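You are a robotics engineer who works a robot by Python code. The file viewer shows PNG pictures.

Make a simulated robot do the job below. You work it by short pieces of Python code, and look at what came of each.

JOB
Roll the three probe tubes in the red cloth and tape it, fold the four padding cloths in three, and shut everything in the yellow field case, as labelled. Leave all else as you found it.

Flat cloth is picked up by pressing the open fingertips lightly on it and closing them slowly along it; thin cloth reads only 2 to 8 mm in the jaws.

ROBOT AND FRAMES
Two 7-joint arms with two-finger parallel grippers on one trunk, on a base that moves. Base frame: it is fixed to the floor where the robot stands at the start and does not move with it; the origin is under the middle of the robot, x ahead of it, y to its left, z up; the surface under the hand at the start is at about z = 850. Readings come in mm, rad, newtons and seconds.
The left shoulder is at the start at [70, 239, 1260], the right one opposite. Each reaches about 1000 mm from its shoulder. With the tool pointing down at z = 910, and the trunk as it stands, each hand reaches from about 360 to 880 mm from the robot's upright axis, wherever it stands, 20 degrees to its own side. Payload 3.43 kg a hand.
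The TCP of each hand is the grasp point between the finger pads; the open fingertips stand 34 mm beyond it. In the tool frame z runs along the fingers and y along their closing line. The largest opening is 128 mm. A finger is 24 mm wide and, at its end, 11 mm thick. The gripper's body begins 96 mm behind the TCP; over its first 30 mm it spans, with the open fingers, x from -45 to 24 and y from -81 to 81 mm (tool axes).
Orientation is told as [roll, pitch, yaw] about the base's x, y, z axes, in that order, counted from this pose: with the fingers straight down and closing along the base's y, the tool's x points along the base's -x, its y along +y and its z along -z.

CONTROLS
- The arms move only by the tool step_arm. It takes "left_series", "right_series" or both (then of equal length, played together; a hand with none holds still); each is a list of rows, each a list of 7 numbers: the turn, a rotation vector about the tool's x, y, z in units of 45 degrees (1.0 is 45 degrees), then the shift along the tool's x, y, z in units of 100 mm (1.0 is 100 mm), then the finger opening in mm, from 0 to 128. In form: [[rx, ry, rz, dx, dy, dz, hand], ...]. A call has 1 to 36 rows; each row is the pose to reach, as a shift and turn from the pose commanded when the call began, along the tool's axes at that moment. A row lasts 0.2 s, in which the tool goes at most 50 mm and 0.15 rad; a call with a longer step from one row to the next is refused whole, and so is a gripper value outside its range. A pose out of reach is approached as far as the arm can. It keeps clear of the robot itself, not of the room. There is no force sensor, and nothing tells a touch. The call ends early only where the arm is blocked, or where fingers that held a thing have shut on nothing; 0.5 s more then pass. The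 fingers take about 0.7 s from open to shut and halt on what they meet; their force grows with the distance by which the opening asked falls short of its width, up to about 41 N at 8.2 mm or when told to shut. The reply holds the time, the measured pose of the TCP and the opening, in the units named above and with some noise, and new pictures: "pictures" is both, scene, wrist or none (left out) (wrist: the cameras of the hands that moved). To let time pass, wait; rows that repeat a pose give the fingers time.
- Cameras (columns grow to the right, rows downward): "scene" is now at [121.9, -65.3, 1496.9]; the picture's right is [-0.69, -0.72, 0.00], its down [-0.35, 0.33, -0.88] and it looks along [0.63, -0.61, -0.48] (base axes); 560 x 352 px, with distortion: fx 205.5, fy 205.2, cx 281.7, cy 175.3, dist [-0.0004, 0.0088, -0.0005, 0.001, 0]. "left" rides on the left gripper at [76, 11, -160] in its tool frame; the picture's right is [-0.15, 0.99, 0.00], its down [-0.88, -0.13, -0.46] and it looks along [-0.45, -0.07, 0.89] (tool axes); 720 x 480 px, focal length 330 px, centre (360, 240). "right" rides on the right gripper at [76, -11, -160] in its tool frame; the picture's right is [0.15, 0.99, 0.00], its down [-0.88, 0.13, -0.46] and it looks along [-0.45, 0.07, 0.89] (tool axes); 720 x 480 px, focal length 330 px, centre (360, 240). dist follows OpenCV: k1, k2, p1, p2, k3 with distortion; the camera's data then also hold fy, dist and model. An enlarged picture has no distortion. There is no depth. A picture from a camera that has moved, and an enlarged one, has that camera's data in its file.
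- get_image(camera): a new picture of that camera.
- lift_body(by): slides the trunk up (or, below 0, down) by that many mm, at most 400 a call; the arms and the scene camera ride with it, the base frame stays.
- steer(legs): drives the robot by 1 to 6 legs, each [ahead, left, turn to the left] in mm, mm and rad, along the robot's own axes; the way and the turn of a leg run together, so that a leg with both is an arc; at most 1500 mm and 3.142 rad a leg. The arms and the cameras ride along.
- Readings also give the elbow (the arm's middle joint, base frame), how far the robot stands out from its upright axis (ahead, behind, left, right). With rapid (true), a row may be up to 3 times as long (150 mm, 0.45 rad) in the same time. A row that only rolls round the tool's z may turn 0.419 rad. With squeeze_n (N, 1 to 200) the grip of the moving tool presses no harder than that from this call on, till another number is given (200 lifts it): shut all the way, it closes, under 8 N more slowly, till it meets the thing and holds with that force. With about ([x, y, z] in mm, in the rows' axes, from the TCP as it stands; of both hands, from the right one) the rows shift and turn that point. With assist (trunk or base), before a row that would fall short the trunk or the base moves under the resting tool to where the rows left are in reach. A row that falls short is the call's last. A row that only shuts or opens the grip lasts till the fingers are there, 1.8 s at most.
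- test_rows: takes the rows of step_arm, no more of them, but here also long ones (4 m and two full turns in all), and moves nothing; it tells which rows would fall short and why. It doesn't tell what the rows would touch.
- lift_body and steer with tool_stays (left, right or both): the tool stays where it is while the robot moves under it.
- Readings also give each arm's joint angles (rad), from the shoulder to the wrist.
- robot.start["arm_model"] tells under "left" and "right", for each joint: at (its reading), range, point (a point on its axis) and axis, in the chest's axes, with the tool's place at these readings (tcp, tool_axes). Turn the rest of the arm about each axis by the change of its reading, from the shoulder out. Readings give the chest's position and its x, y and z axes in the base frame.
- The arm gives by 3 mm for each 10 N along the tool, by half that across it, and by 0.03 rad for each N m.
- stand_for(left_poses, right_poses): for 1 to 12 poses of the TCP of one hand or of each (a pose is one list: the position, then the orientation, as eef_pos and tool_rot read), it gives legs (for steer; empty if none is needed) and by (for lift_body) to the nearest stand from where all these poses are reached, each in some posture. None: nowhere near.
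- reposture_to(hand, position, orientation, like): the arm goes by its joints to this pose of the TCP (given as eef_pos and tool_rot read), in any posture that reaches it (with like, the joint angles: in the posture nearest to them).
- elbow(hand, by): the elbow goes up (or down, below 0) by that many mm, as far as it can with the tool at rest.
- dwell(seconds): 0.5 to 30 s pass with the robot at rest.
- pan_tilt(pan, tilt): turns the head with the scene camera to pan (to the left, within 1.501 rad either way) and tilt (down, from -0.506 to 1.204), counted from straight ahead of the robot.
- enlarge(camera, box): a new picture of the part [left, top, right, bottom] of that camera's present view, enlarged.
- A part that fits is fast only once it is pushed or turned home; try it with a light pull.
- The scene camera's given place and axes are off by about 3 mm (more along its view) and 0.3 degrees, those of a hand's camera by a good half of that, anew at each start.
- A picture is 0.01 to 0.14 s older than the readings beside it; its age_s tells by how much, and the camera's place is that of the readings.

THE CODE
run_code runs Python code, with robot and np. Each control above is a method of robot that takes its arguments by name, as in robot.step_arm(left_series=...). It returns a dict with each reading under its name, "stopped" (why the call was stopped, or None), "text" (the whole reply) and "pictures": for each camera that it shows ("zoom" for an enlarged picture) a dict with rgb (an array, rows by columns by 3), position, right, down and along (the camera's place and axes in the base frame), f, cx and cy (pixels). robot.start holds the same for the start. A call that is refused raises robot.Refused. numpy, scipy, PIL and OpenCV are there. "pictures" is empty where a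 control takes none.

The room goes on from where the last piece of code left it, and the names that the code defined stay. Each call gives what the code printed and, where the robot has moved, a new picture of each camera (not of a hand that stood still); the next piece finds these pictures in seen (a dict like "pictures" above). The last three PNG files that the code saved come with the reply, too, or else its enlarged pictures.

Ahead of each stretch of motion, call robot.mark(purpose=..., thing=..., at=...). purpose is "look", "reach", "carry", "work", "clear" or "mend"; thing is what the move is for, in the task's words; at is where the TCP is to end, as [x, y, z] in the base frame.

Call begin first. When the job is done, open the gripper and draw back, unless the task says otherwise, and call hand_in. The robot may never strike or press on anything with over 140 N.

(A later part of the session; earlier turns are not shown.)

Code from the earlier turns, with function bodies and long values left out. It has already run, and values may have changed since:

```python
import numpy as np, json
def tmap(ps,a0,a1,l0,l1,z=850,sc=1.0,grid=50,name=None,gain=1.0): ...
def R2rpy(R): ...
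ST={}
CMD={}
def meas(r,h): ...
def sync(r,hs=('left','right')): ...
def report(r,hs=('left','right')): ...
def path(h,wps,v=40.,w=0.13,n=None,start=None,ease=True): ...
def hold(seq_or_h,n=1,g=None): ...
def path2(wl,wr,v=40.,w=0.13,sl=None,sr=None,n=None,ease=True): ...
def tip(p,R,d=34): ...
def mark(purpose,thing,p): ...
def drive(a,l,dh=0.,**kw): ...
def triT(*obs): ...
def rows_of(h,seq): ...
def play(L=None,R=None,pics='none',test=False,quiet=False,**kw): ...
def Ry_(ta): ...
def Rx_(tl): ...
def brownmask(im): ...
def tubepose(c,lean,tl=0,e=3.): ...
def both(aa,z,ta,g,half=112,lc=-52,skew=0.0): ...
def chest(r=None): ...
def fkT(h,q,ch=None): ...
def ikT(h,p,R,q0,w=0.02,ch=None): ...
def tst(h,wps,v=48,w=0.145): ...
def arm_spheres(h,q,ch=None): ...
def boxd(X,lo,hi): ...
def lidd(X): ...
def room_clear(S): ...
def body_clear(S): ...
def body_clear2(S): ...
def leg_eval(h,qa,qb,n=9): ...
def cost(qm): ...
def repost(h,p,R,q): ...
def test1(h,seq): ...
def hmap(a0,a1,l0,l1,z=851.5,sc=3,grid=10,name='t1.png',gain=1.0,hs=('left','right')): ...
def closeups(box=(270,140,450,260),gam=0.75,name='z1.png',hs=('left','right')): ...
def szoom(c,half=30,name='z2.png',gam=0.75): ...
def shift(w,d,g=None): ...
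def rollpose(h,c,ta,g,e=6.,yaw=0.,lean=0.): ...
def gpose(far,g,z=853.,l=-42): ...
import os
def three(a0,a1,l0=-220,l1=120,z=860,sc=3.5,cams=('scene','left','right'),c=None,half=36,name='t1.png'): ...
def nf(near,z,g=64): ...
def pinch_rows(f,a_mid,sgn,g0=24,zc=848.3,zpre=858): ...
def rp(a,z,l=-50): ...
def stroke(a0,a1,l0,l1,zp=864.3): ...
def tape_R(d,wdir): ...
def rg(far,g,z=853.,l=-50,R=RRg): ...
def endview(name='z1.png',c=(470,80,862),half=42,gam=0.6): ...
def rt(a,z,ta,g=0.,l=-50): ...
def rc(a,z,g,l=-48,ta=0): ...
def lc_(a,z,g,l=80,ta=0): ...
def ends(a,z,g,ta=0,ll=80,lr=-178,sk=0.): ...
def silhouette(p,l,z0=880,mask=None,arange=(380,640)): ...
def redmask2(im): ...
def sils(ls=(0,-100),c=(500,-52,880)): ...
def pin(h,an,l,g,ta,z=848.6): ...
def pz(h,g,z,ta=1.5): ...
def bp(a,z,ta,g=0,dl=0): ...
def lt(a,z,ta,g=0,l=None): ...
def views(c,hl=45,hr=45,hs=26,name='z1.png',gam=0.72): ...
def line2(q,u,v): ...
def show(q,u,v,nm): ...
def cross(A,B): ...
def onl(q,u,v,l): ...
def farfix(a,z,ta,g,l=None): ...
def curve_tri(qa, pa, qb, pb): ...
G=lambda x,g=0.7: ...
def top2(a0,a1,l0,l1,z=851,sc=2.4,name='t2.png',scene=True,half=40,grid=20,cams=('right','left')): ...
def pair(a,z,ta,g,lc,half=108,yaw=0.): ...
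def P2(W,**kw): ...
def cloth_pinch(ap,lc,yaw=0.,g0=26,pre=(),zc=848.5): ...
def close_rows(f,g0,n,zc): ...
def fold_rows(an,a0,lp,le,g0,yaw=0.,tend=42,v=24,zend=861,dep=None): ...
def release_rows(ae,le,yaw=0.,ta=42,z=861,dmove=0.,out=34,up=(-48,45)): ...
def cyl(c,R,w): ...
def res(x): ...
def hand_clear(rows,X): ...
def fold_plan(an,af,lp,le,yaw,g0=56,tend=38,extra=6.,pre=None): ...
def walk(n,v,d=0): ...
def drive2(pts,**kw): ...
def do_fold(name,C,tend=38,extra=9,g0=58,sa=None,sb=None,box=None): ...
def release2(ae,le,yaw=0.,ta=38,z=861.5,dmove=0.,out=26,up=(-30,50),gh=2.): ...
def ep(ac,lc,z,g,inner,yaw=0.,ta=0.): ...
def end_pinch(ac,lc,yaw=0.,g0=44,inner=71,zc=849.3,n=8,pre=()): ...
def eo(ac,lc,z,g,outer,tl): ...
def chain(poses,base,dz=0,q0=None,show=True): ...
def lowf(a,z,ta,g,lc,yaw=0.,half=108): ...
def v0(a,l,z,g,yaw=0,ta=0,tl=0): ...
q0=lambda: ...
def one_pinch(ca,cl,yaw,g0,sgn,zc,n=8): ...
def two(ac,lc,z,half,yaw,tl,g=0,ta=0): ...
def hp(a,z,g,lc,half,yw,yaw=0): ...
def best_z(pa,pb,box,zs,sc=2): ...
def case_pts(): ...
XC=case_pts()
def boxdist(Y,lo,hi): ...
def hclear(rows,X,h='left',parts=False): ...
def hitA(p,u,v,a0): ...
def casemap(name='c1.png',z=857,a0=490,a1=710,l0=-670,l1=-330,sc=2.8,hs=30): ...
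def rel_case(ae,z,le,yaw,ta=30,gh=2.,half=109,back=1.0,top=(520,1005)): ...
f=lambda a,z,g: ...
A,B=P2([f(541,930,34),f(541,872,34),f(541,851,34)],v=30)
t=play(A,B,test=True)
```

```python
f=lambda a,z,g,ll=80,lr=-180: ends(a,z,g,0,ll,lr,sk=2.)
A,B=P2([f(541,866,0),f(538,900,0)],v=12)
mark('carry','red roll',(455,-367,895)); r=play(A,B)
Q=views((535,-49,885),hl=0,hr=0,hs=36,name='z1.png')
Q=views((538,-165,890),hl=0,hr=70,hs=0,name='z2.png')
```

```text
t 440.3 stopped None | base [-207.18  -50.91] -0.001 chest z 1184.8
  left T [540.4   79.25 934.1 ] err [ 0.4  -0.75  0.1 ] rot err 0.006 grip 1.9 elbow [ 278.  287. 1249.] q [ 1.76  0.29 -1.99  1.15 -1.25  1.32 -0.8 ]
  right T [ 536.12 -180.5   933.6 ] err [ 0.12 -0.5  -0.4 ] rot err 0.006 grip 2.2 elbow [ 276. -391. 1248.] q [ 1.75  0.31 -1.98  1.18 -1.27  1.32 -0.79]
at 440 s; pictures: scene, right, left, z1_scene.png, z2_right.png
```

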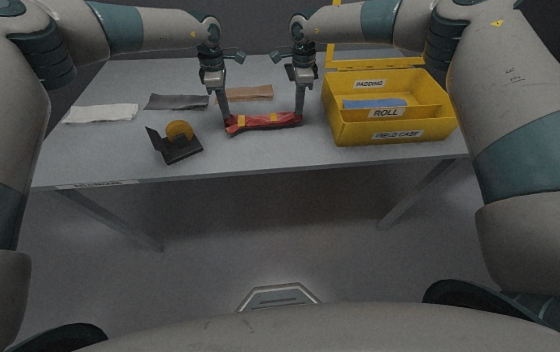

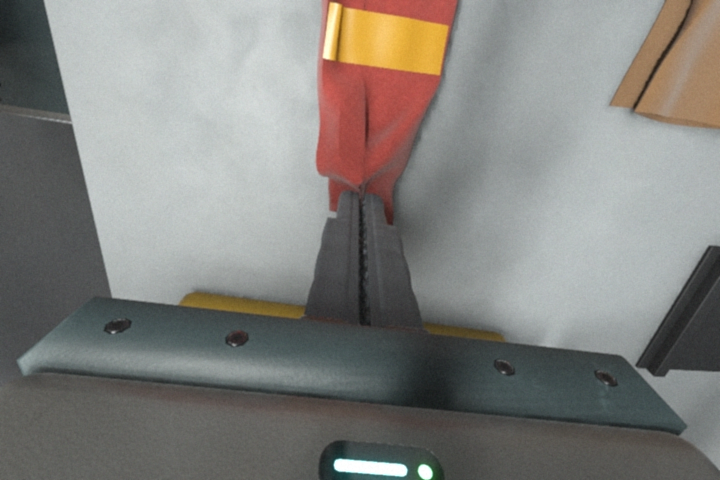

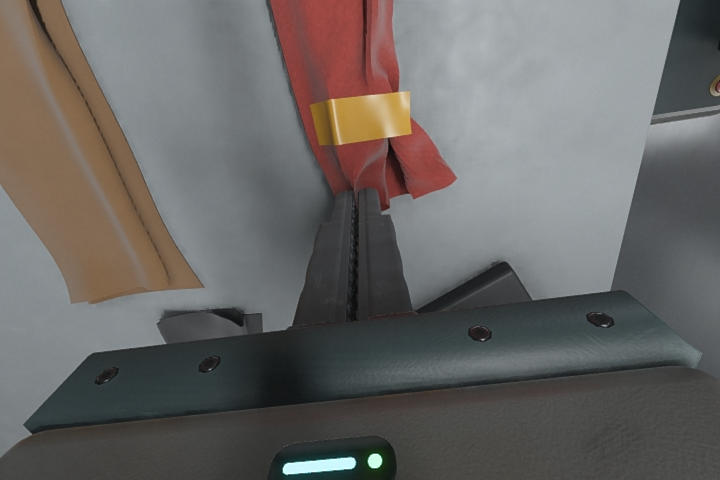

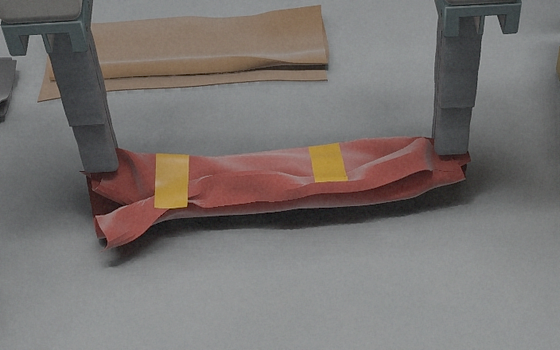

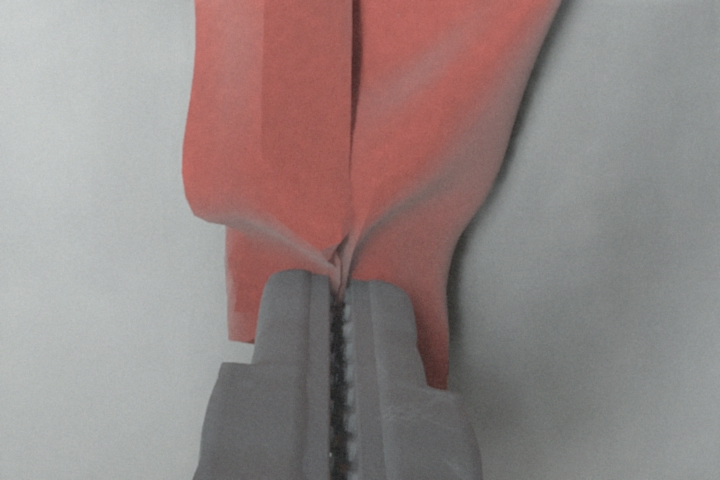

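```python
Q=views((535,65,880),hl=75,hr=0,hs=14,name='z1.png',gam=0.65)
Q2=views((535,-160,880),hl=0,hr=0,hs=14,name='z2.png',gam=0.65)
```

```text
at 440 s; pictures: z1_left.png, z1_scene.png, z2_scene.png
```

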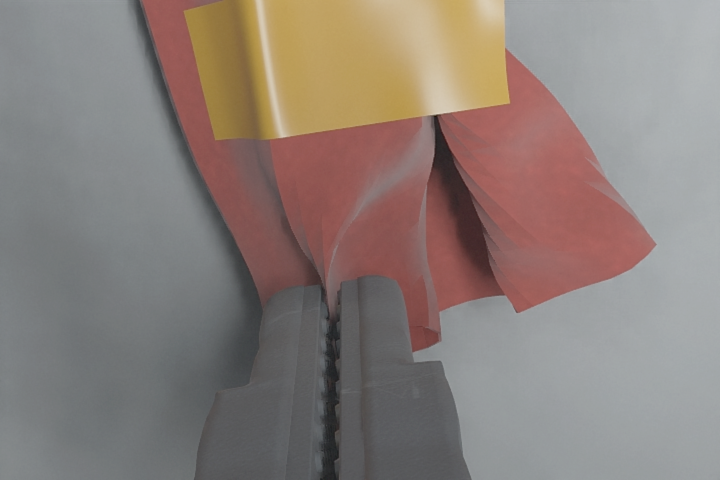

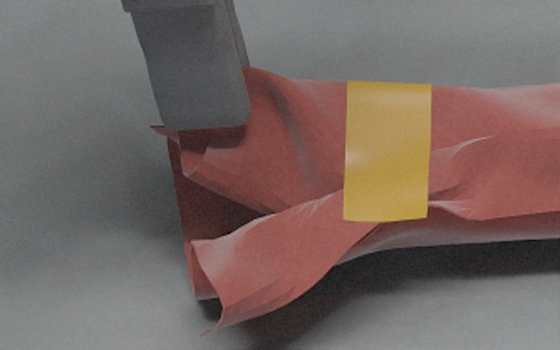

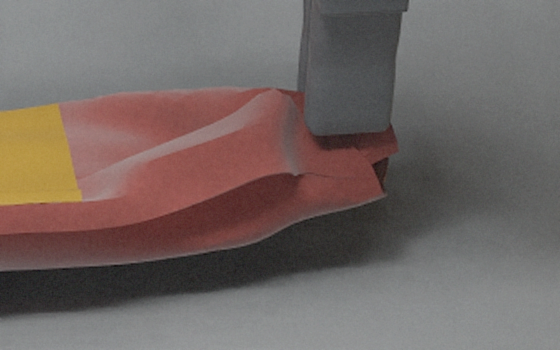

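```python
A,B=P2([f(515,950,0),f(468,1022,0)],v=22)
r=play(A,B)
Q=views((468,-49,1000),hl=0,hr=0,hs=42,name='z1.png')
```

```text
t 442.7 stopped None | base [-207.18  -50.91] -0.001 chest z 1184.9
  left T [ 469.87   78.98 1056.  ] err [-0.13 -1.02 -0.  ] rot err 0.006 grip 1.9 elbow [ 242.  331. 1334.] q [ 1.98  0.4  -1.95  1.44 -1.17  1.42 -0.63]
  right T [ 466.02 -180.85 1055.9 ] err [ 0.02 -0.85 -0.1 ] rot err 0.006 grip 2.2 elbow [ 240. -436. 1331.] q [ 1.97  0.42 -1.94  1.47 -1.19  1.42 -0.63]
at 443 s; pictures: scene, right, left, z1_scene.png
```

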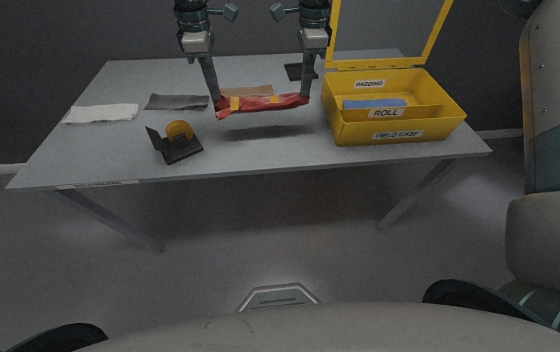

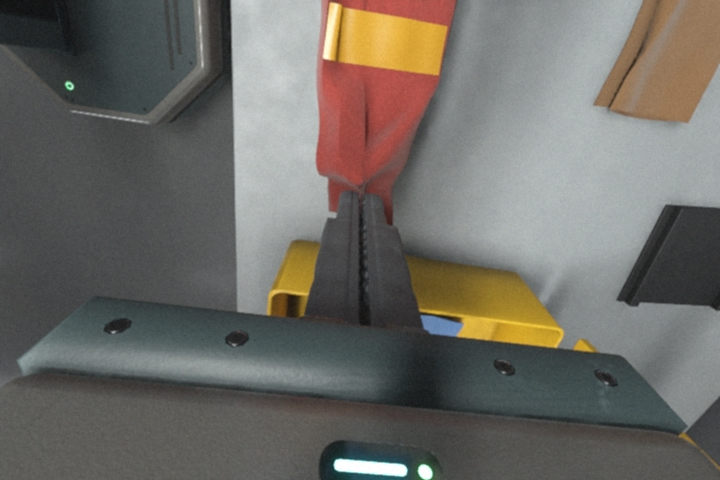

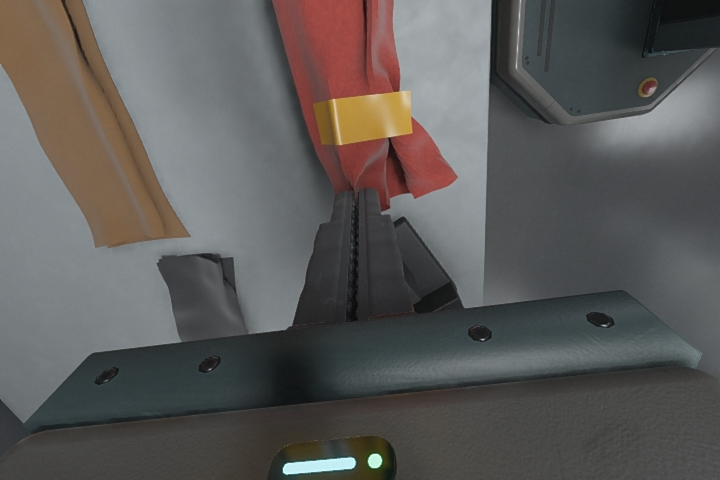

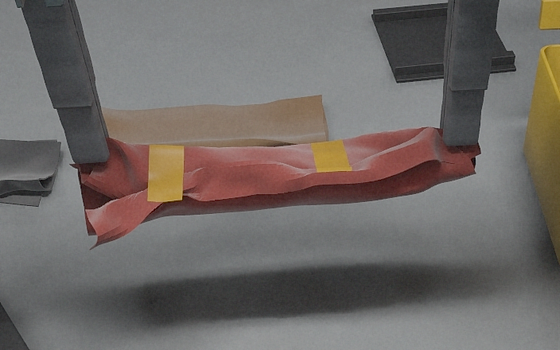

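```python
Pl=robot.get_image(camera='left')['pictures']['left']
print('flare',triT((Pl,457,179),(Q['scene'],91,250)))
print([hitA(Q['scene'],88,236,a0) for a0 in (440,470)],[hitA(Q['scene'],220,217,a0) for a0 in (435,450)])
```

```text
flare (array([401.9,  80.4, 995.4]), [2.7, 2.7])
[array([440.,  93., 978.]), array([470., 101., 954.])] [array([435.,  -4., 991.]), array([450.,  -3., 980.])]
at 443 s; pictures: none, as the robot has not moved
```

```python
r=drive(-212,-497)
Q=views((468,-497,960),hl=0,hr=0,hs=50,name='z1.png')
Pl=robot.get_image(camera='left')['pictures']['left']; Pr=robot.get_image(camera='right')['pictures']['right']
tmap([Pr,Pl],370,700,-730,-270,z=958,sc=2,grid=20,name='c1.png',gain=1.2)
```

```text
t 472.6 stopped None | base [-209.36 -493.3 ] 0.003 chest z 1184.9
  left T [ 465.89 -365.48 1056.  ] err [0. 0. 0.] rot err 0.0 grip 1.9 elbow [ 238. -113. 1334.] q [ 1.98  0.4  -1.96  1.44 -1.17  1.42 -0.63]
  right T [ 462.26 -625.35 1055.6 ] err [0. 0. 0.] rot err 0.0 grip 2.2 elbow [ 237. -880. 1331.] q [ 1.97  0.42 -1.94  1.47 -1.19  1.42 -0.63]
at 473 s; pictures: scene, right, left, z1_scene.png, c1.png
```

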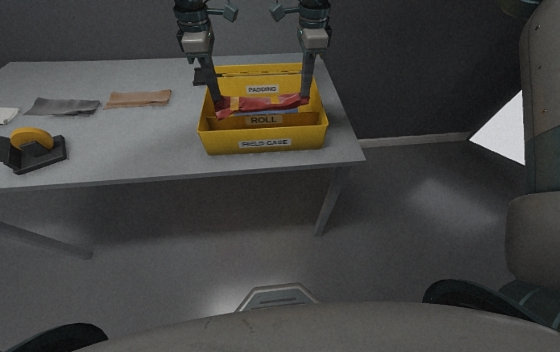

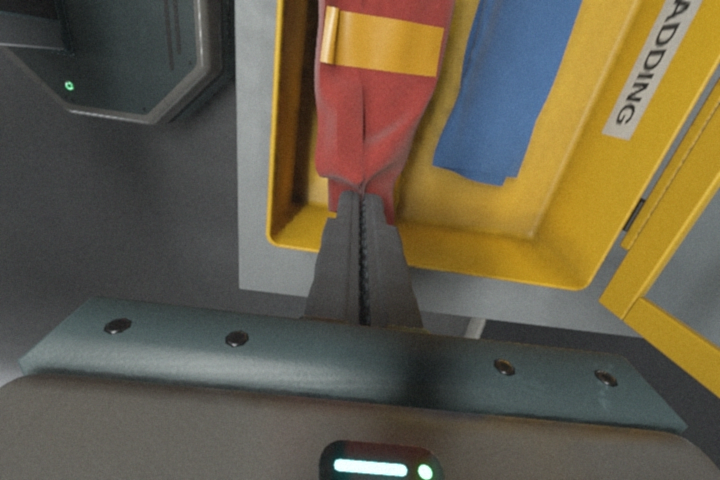

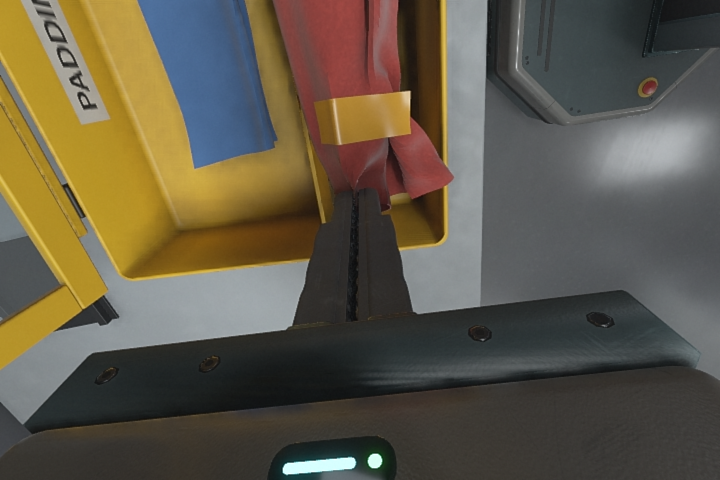

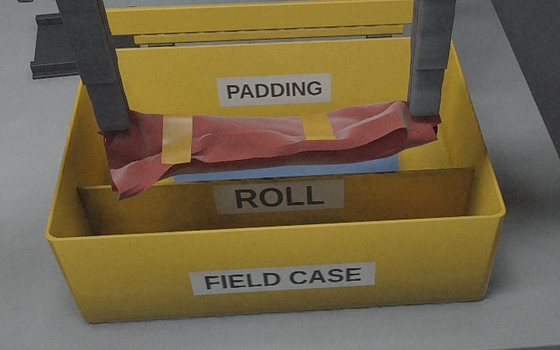

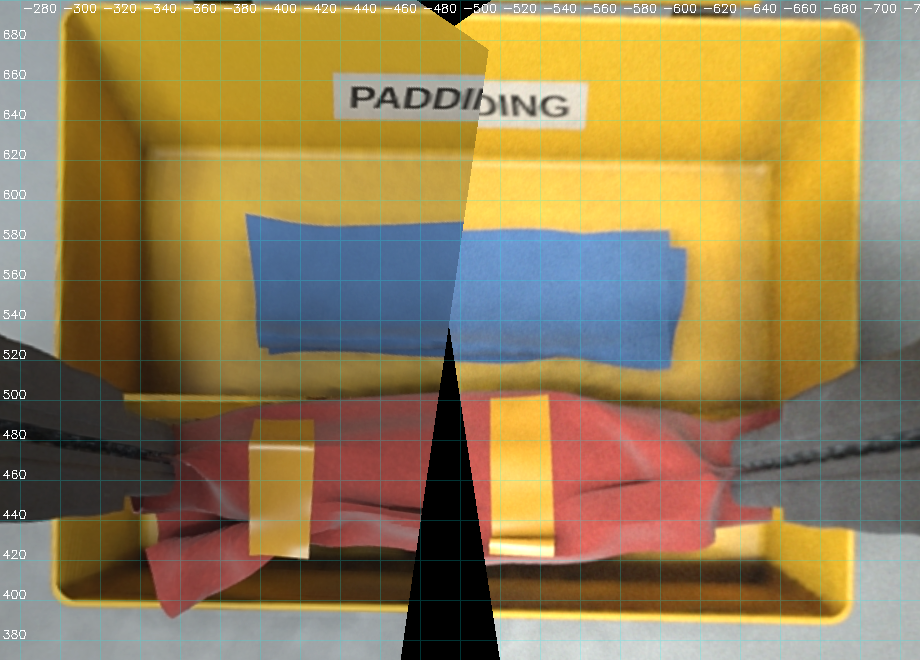

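```python
f=lambda a,z,g: ends(a,z,g,0,-367,-627,sk=3.)
A,B=P2([f(470,1000,0),f(469,972,0),f(454,945,0),f(452,895,0),f(452,863,0)],v=18)
print(hclear(A,XC,parts=True),hclear(B,XC,parts=True))
mark('carry','red roll',A[-1][0]); r=play(A,B)
Q=views((450,-497,900),hl=0,hr=0,hs=44,name='z1.png')
```

```text
{'finger': 29.0, 'housing': 26.0, 'wrist': 89.1, 'cam': 81.5} {'finger': 32.0, 'housing': 26.0, 'wrist': 89.0, 'cam': 80.2}
t 475.5 stopped None | base [-209.32 -493.08] 0.003 chest z 1185.6
  left T [ 455.38 -366.19  900.8 ] err [0.38 0.81 3.8 ] rot err 0.007 grip 2.2 elbow [ 259. -110. 1255.] q [ 1.78  0.41 -2.04  1.52 -1.35  1.19 -0.54]
  right T [ 448.75 -626.81  897.8 ] err [-0.25  0.19  0.8 ] rot err 0.005 grip 2.2 elbow [ 256. -884. 1252.] q [ 1.77  0.43 -2.03  1.55 -1.37  1.2  -0.53]
at 476 s; pictures: scene, right, left, z1_scene.png
```

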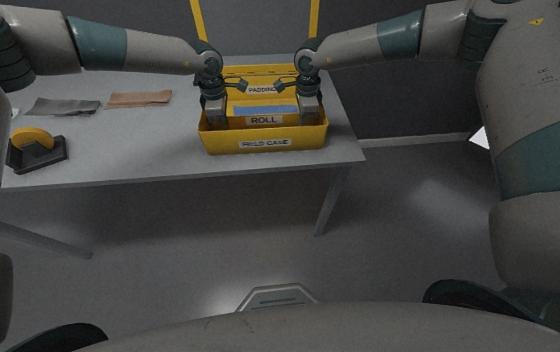

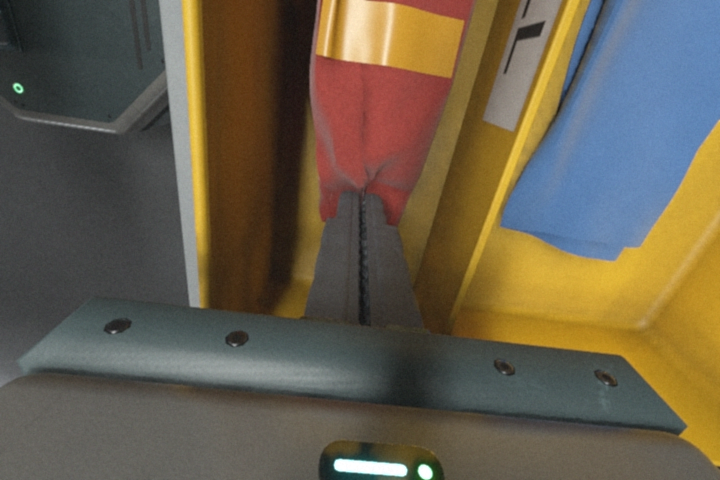

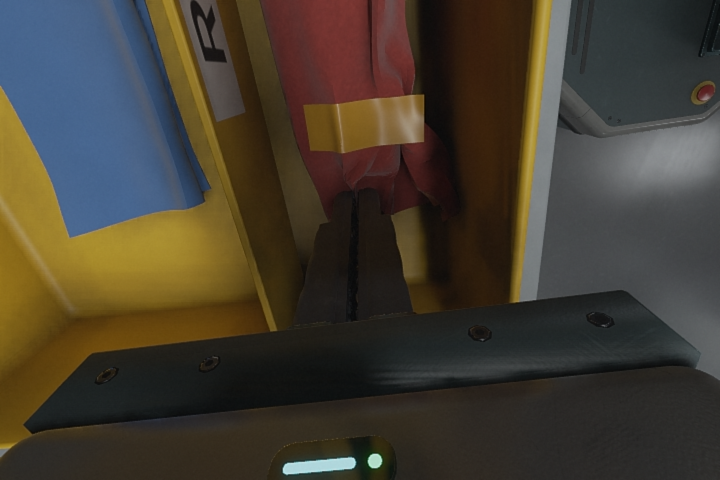

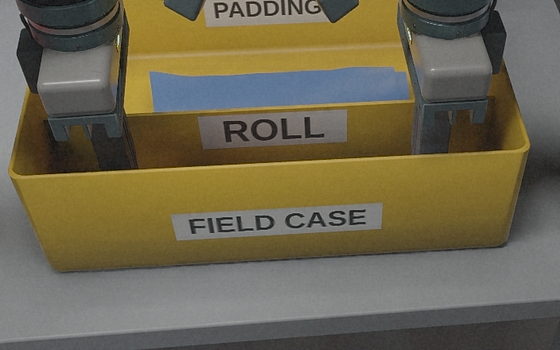

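```python
rows=[f(452,866,9),f(452,867,18),f(452,868,27)]
A=[w[0] for w in rows]; B=[w[1] for w in rows]
a,b=P2([f(452,890,30),f(455,960,32),pair(480,1010,0,40,-497,118,0)],v=32,sl=A[-1],sr=B[-1])
mark('clear','red roll',a[-1][0]); r=play(A+a,B+b)
Pl=robot.get_image(camera='left')['pictures']['left']; Pr=robot.get_image(camera='right')['pictures']['right']
Q=casemap(z=868,a0=385,a1=660,l0=-690,l1=-305,sc=2.8)
Q=views((450,-390,870),hl=75,hr=0,hs=0,name='z2.png',gam=0.6)
Q=views((450,-580,870),hl=0,hr=75,hs=0,name='z3.png',gam=0.6)
```

```text
t 478.0 stopped None | base [-209.29 -493.17] 0.003 chest z 1184.8
  left T [ 479.38 -378.89 1044.2 ] err [-0.62  0.11  0.2 ] rot err 0.006 grip 39.0 elbow [ 247. -130. 1325.] q [ 1.95  0.36 -1.95  1.38 -1.18  1.41 -0.65]
  right T [ 479.37 -614.96 1044.5 ] err [-0.63  0.04  0.5 ] rot err 0.006 grip 39.0 elbow [ 246. -863. 1320.] q [ 1.94  0.38 -1.93  1.39 -1.2   1.43 -0.65]
at 478 s; pictures: scene, right, left, z1_scene.png, z2_left.png, z3_right.png
```

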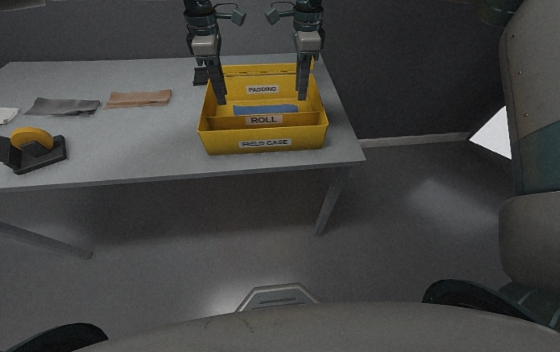

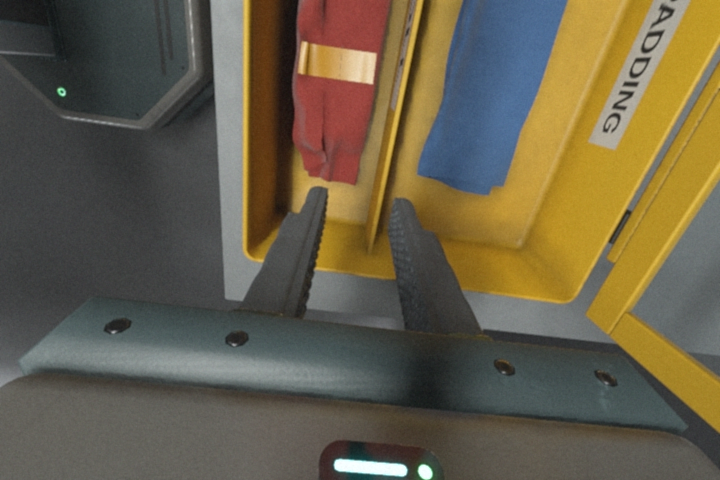

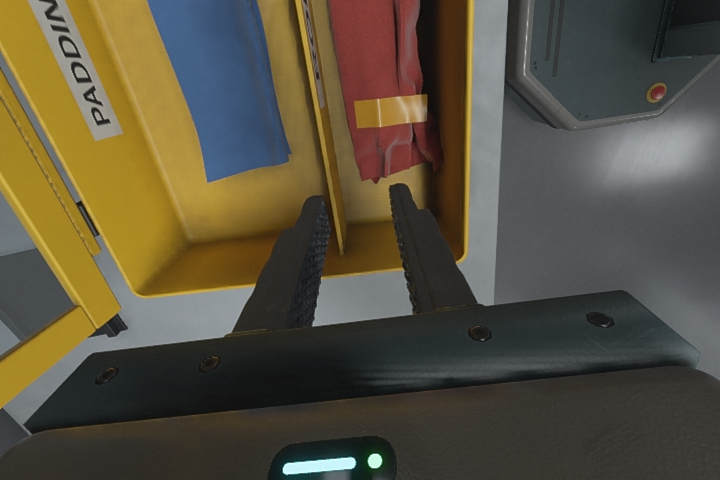

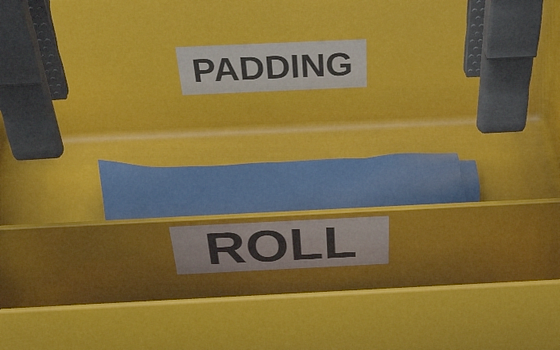

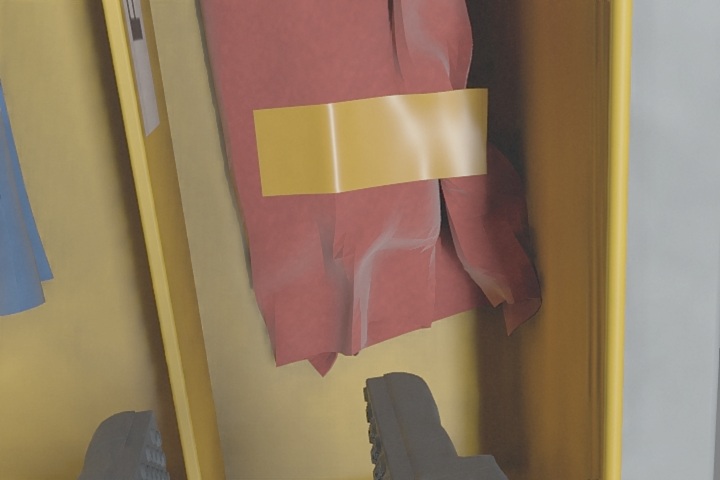

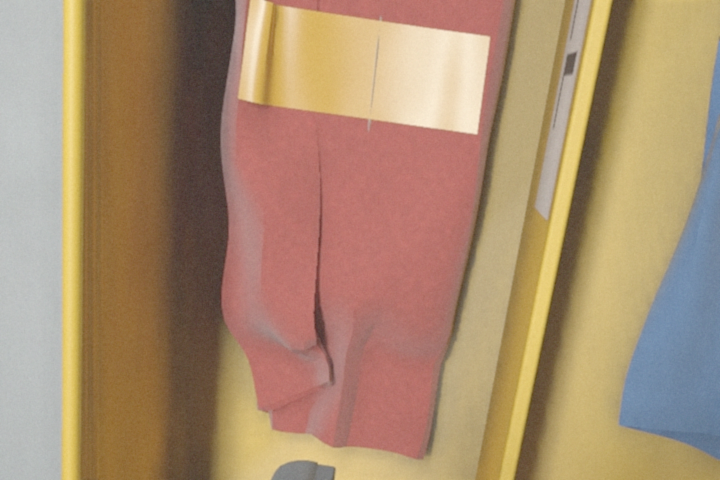

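View /tmp/c1.png

```text
The path /tmp/c1.png does not exist. Please provide a valid path.
```

```python
print(os.getcwd())
Q=casemap(z=868,a0=385,a1=660,l0=-690,l1=-305,sc=2.8,hs=0)
Q=views((450,-530,880),hl=0,hr=40,hs=0,name='z3.png',gam=0.7)
Q=views((450,-415,880),hl=40,hr=0,hs=0,name='z2.png',gam=0.6)
```

```text
/workdir/runs/start0
at 478 s; pictures: c1.png, z3_right.png, z2_left.png
```

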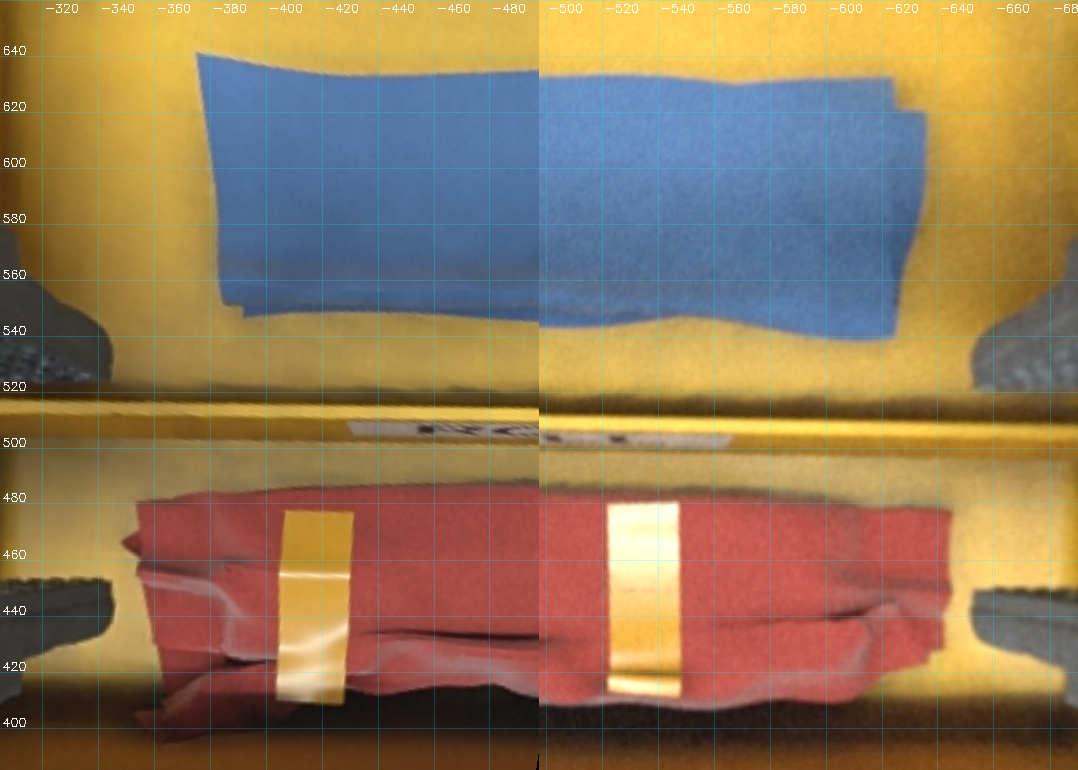

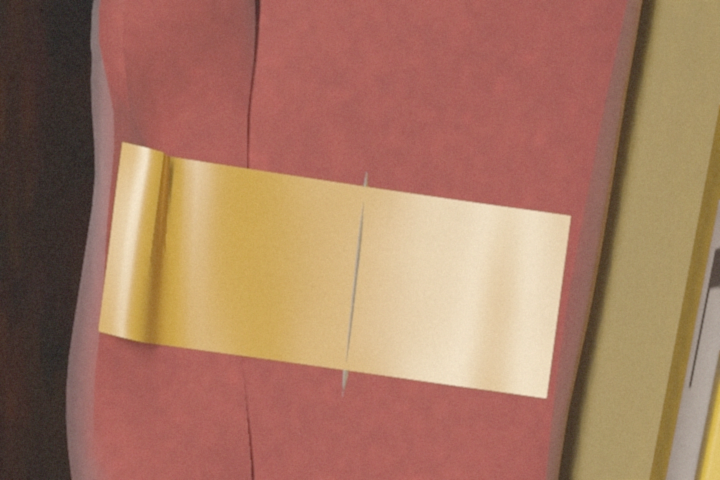

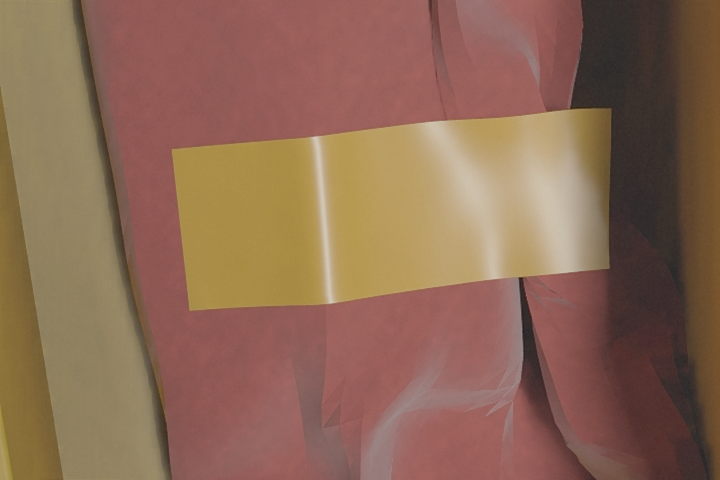

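```python
am=robot.start['arm_model']['left']
print({k:(v if k!='joints' else None) for k,v in am.items()} if isinstance(am,dict) else am)
def upf(a,z,ta,g,lc,half=108,yaw=0,gh=0.):
    """pair pose by the pad corner of the far (upper) fingertip"""
    t=np.radians(ta); return pair(a-g/2*np.cos(t),z-g/2*np.sin(t),ta,g,lc,half,yaw)
q_={h:np.array(ST['r'][h+'_joint angles']) for h in ('left','right')}
for ba in (-200,-280,-360):
    print('base',ba)
    _=chain([('v500',upf(500,850,-3,50,20)),('v380',upf(380,850,0,50,20)),('t25',upf(365,850,25,50,20)),('t45',upf(345,850,45,40,20)),('t55',upf(328,850,55,5,20)),('t62',upf(328,850,62,5,20))],(ba,20),0,dict(q_))
```

```text
{'at': [2.1478, 0.01606, -1.4666, 1.33762, -1.02468, 1.79245, -1.72718], 'range': [[-1.15192, 2.96706], [-0.40143, 2.56563], [-2.56563, 2.56563], [0.03491, 2.51327], [-2.86234, 2.86234], [-2.00713, 2.00713], [-3.00197, 3.00197]], 'point': [[64.6, 165.1, 0.4], [64.6, 241.2, 0.3], [172.0, 243.4, 70.9], [421.1, 216.0, 238.7], [464.2, 120.2, 279.2], [498.6, -100.3, 329.9], [499.0, -100.4, 274.9]], 'axis': [[0.0, -1.0, 0.0014], [-0.5492, 0.0012, 0.8357], [-0.8356, -0.0167, -0.5491], [0.5476, -0.1052, -0.8301], [-0.1505, 0.9635, -0.2213], [0.9878, 0.1557, 0.0063], [-0.0064, 0.0006, 1.0]], 'slides': [False, False, False, False, False, False, False], 'tcp': [500.2, -100.5, 93.9], 'tool_axes': [[-1.0, 0.0001, -0.0064], [0.0001, 1.0, -0.0006], [0.0064, -0.0006, -1.0]]}
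base -200
v500           | [ 1.72  0.33 -2.03  1.36 -1.29  1.24 -0.63] e0/0.00 elb [ 280.  368. 1234.] | [ 1.71  0.33 -2.01  1.36 -1.3   1.25 -0.62] e0/0.00 elb [ 281. -331. 1230.]
v380           | [ 1.8   0.46 -2.07  1.88 -1.49  1.14 -0.21] e0/0.00 elb [ 258.  421. 1259.] | [ 1.78  0.46 -2.04  1.88 -1.5   1.15 -0.21] e0/0.00 elb [ 260. -384. 1254.]
t25            | [ 1.68  0.5  -2.04  2.25 -2.2   1.31  0.33] e0/0.00 elb [ 256.  439. 1215.] | [ 1.67  0.5  -2.02  2.25 -2.2   1.32  0.33] e0/0.00 elb [ 258. -400. 1210.]
t45            | [ 1.53  0.44 -2.13  2.42 -2.72  1.66  0.6 ] e0/0.00 elb [ 266.  415. 1153.] | [ 1.52  0.43 -2.12  2.42 -2.71  1.67  0.59] e0/0.00 elb [ 268. -376. 1150.]
t55            | [ 1.65  0.23 -2.42  2.47 -2.84  1.78  0.93] e0/0.00 elb [ 290.  336. 1195.] | [ 1.63  0.24 -2.39  2.46 -2.84  1.8   0.9 ] e0/0.00 elb [ 290. -303. 1188.]
t62            | [ 1.66  0.08 -2.55  2.45 -2.84  1.9   1.12] e3/0.03 elb [ 297.  274. 1197.] | [ 1.66  0.07 -2.55  2.44 -2.84  1.91  1.13] e2/0.02 elb [ 298. -233. 1197.]
base -280
v500           | [ 1.64  0.18 -1.99  0.91 -1.22  1.34 -0.91] e0/0.00 elb [ 214.  307. 1203.] | [ 1.63  0.18 -1.97  0.91 -1.24  1.35 -0.9 ] e0/0.00 elb [ 215. -269. 1200.]
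v380           | [ 1.75  0.39 -2.04  1.59 -1.39  1.17 -0.45] e0/0.00 elb [ 190.  395. 1245.] | [ 1.74  0.39 -2.02  1.59 -1.41  1.19 -0.44] e0/0.00 elb [ 192. -358. 1241.]
t25            | [ 1.68  0.5  -2.01  2.01 -2.12  1.2   0.12] e0/0.00 elb [ 177.  436. 1213.] | [ 1.66  0.5  -1.99  2.01 -2.12  1.21  0.12] e0/0.00 elb [ 179. -398. 1209.]
t45            | [ 1.54  0.5  -2.05  2.22 -2.67  1.46  0.41] e0/0.00 elb [ 177.  437. 1159.] | [ 1.53  0.49 -2.04  2.22 -2.67  1.47  0.41] e0/0.00 elb [ 179. -398. 1156.]
t55            | [ 1.68  0.35 -2.34  2.28 -2.84  1.54  0.74] e0/0.00 elb [ 198.  382. 1207.] | [ 1.66  0.35 -2.31  2.27 -2.84  1.56  0.72] e0/0.00 elb [ 199. -347. 1199.]
t62            | [ 1.76  0.14 -2.55  2.27 -2.84  1.62  1.03] e3/0.04 elb [ 212.  301. 1238.] | [ 1.75  0.13 -2.55  2.27 -2.84  1.63  1.03] e2/0.03 elb [ 213. -260. 1237.]
base -360
v500           | [ 1.52 -0.09 -1.97  0.17 -1.19  1.44 -1.32] e11/0.07 elb [ 130.  187. 1150.] | [ 1.51 -0.1  -1.94  0.17 -1.22  1.44 -1.31] e11/0.07 elb [ 130. -149. 1150.]
v380           | [ 1.71  0.29 -2.03  1.24 -1.3   1.22 -0.7 ] e0/0.00 elb [ 125.  351. 1227.] | [ 1.69  0.29 -2.    1.23 -1.32  1.24 -0.69] e0/0.00 elb [ 126. -315. 1222.]
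t25            | [ 1.67  0.45 -2.    1.75 -2.02  1.09 -0.09] e0/0.00 elb [ 106.  416. 1213.] | [ 1.65  0.45 -1.97  1.74 -2.03  1.11 -0.1 ] e0/0.00 elb [ 107. -379. 1207.]
t45            | [ 1.55  0.49 -2.    1.99 -2.61  1.27  0.26] e0/0.00 elb [  98.  435. 1162.] | [ 1.53  0.49 -1.98  1.98 -2.61  1.29  0.25] e0/0.00 elb [  99. -397. 1157.]
t55            | [ 1.55  0.47 -2.1   2.06 -2.84  1.38  0.43] e0/0.00 elb [ 101.  427. 1160.] | [ 1.54  0.47 -2.08  2.06 -2.84  1.39  0.42] e0/0.00 elb [ 103. -389. 1157.]
t62            | [ 1.79  0.18 -2.55  2.06 -2.84  1.38  0.94] e2/0.03 elb [ 128.  315. 1253.] | [ 1.79  0.17 -2.55  2.06 -2.84  1.38  0.95] e2/0.03 elb [ 129. -275. 1253.]
at 478 s; pictures: none, as the robot has not moved
```

```python
mark('reach','brown padding cloth',(710,130,884))
r=drive(-25,22)
top2(660,830,-140,190,sc=2.3,half=36,z=855)
Q=views((745,22,855),hl=0,hr=0,hs=30,name='z1.png')
```

```text
t 481.3 stopped None | base [-25.87  24.33] 0.0 chest z 1184.7
  left T [ 664.98  136.85 1044.3 ] err [0. 0. 0.] rot err 0.0 grip 39.0 elbow [ 433.  387. 1325.] q [ 1.95  0.36 -1.95  1.38 -1.18  1.41 -0.64]
  right T [ 665.3   -99.33 1044.4 ] err [0. 0. 0.] rot err 0.0 grip 39.0 elbow [ 433. -347. 1320.] q [ 1.94  0.38 -1.93  1.39 -1.2   1.42 -0.65]
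at 481 s; pictures: scene, right, left, t2.png, z1_scene.png
```

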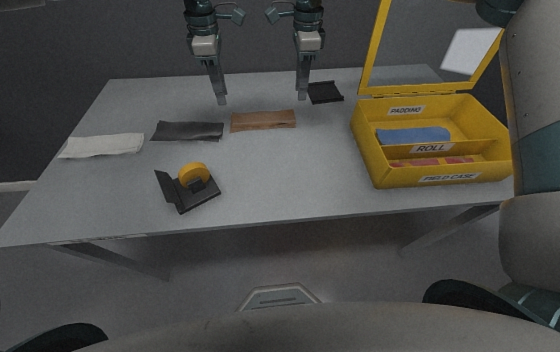

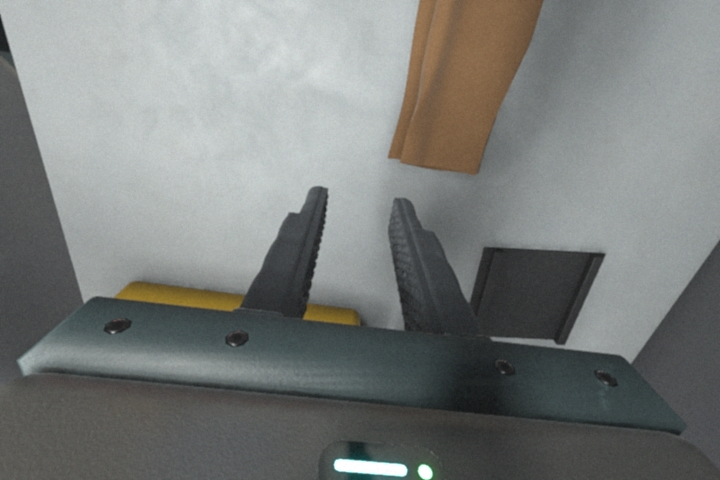

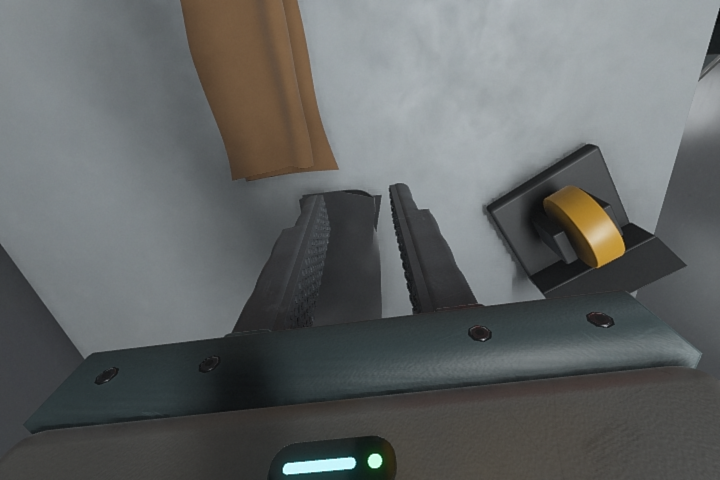

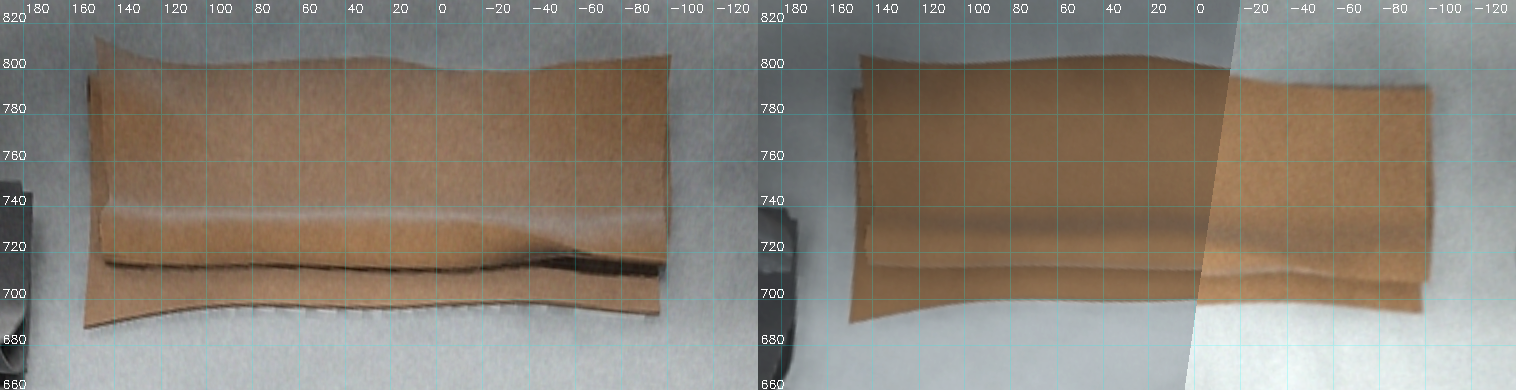

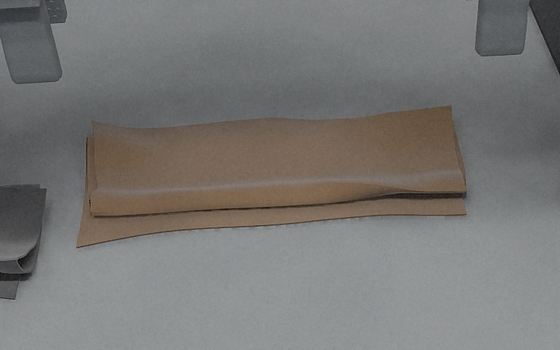

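```python
LLb,LRb=131,-86
fp=lambda z,gl,gr,ta=4.5: (pin('left',702.5,LLb,gl,ta,z),pin('right',701.5,LRb,gr,ta,z))
A,B=P2([fp(930,38,33,2),fp(868,37,32),fp(849.2,37,32)],v=30)
for gl,gr in ((33,32),(29,29),(25,26),(25,26)):
    w=fp(849.0,gl,gr); A.append(w[0]); B.append(w[1])
t=play(A,B,test=True)
if 'every row' in t['text']:
    mark('work','brown padding cloth',A[-1][0]); r=play(A,B)
    top2(660,830,-140,190,sc=2.3,half=36,z=855)
    Q=views((745,22,855),hl=0,hr=0,hs=30,name='z1.png')
```

```text
11 rows: every row is in reach
t 483.7 stopped None | base [-25.9   24.43] 0.0 chest z 1185.0
  left T [713.17 131.57 886.7 ] err [0.88 0.57 2.82] rot err 0.003 grip 23.7 elbow [ 462.  359. 1232.] q [ 1.72  0.29 -2.04  1.25 -1.36  1.17 -0.67]
  right T [713.15 -85.16 886.2 ] err [1.36 0.84 2.28] rot err 0.003 grip 25.0 elbow [ 463. -313. 1228.] q [ 1.71  0.3  -2.01  1.26 -1.38  1.18 -0.66]
at 484 s; pictures: scene, right, left, t2.png, z1_scene.png
```

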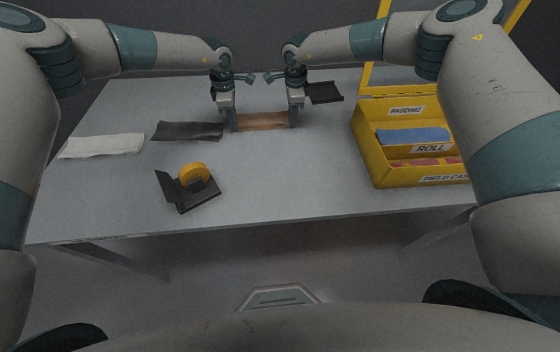

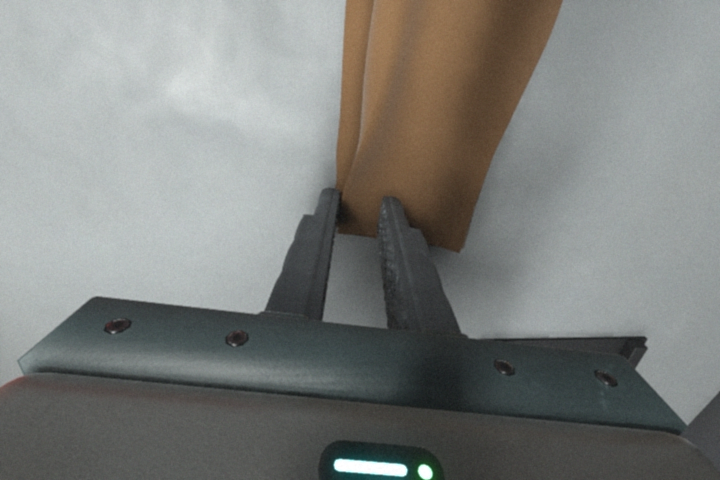

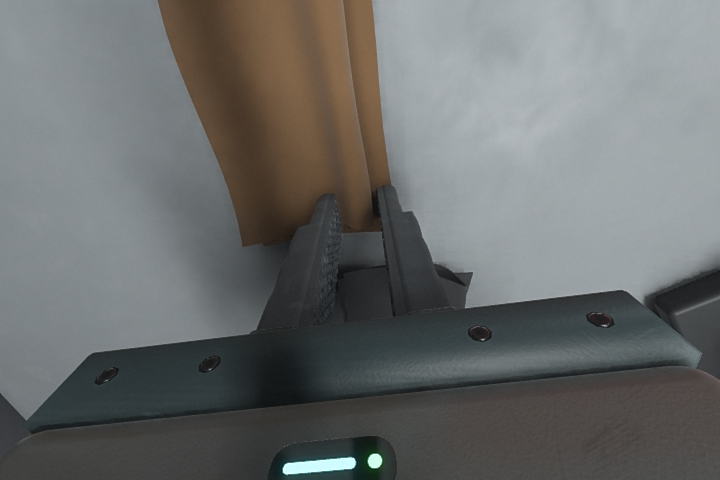

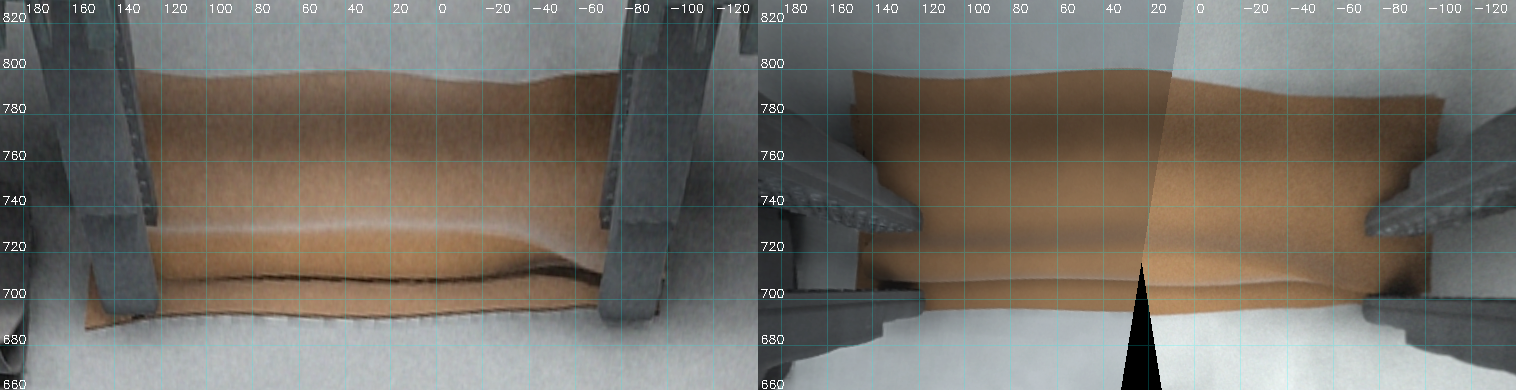

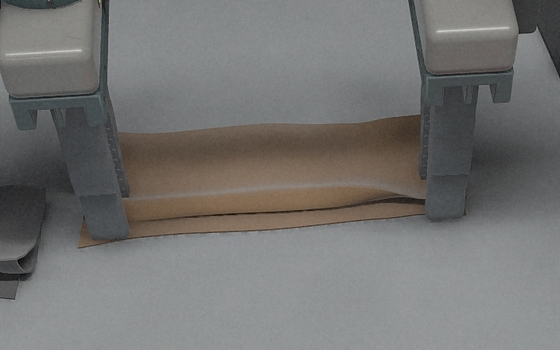

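```python
lcb=(LLb+LRb)/2; hb=(LLb-LRb)/2
rows=[upf(727.5,850.6,0.5,25.5,lcb,hb),upf(727.5,850.6,-4,30,lcb,hb),upf(727.5,850.6,-4,38,lcb,hb)]
A=[w[0] for w in rows]; B=[w[1] for w in rows]
mark('carry','brown padding cloth',(330,82,884))
r=play(A,B)
c0={h:[CMD[h][0].copy(),CMD[h][1].copy()] for h in CMD}; e0={h:meas(r,h)[0]-CMD[h][0] for h in CMD}
```

```text
t 484.7 stopped None | base [-25.9   24.43] 0.0 chest z 1184.9
  left T [711.64 131.86 888.5 ] err [0.72 0.86 2.66] rot err 0.012 grip 37.8 elbow [ 467.  337. 1218.] q [ 1.68  0.24 -2.    1.09 -1.24  1.31 -0.81]
  right T [711.52 -84.9  888.3 ] err [0.6  1.1  2.46] rot err 0.017 grip 38.4 elbow [ 467. -293. 1215.] q [ 1.67  0.25 -1.98  1.1  -1.26  1.32 -0.79]
at 485 s; pictures: scene, right, left
```

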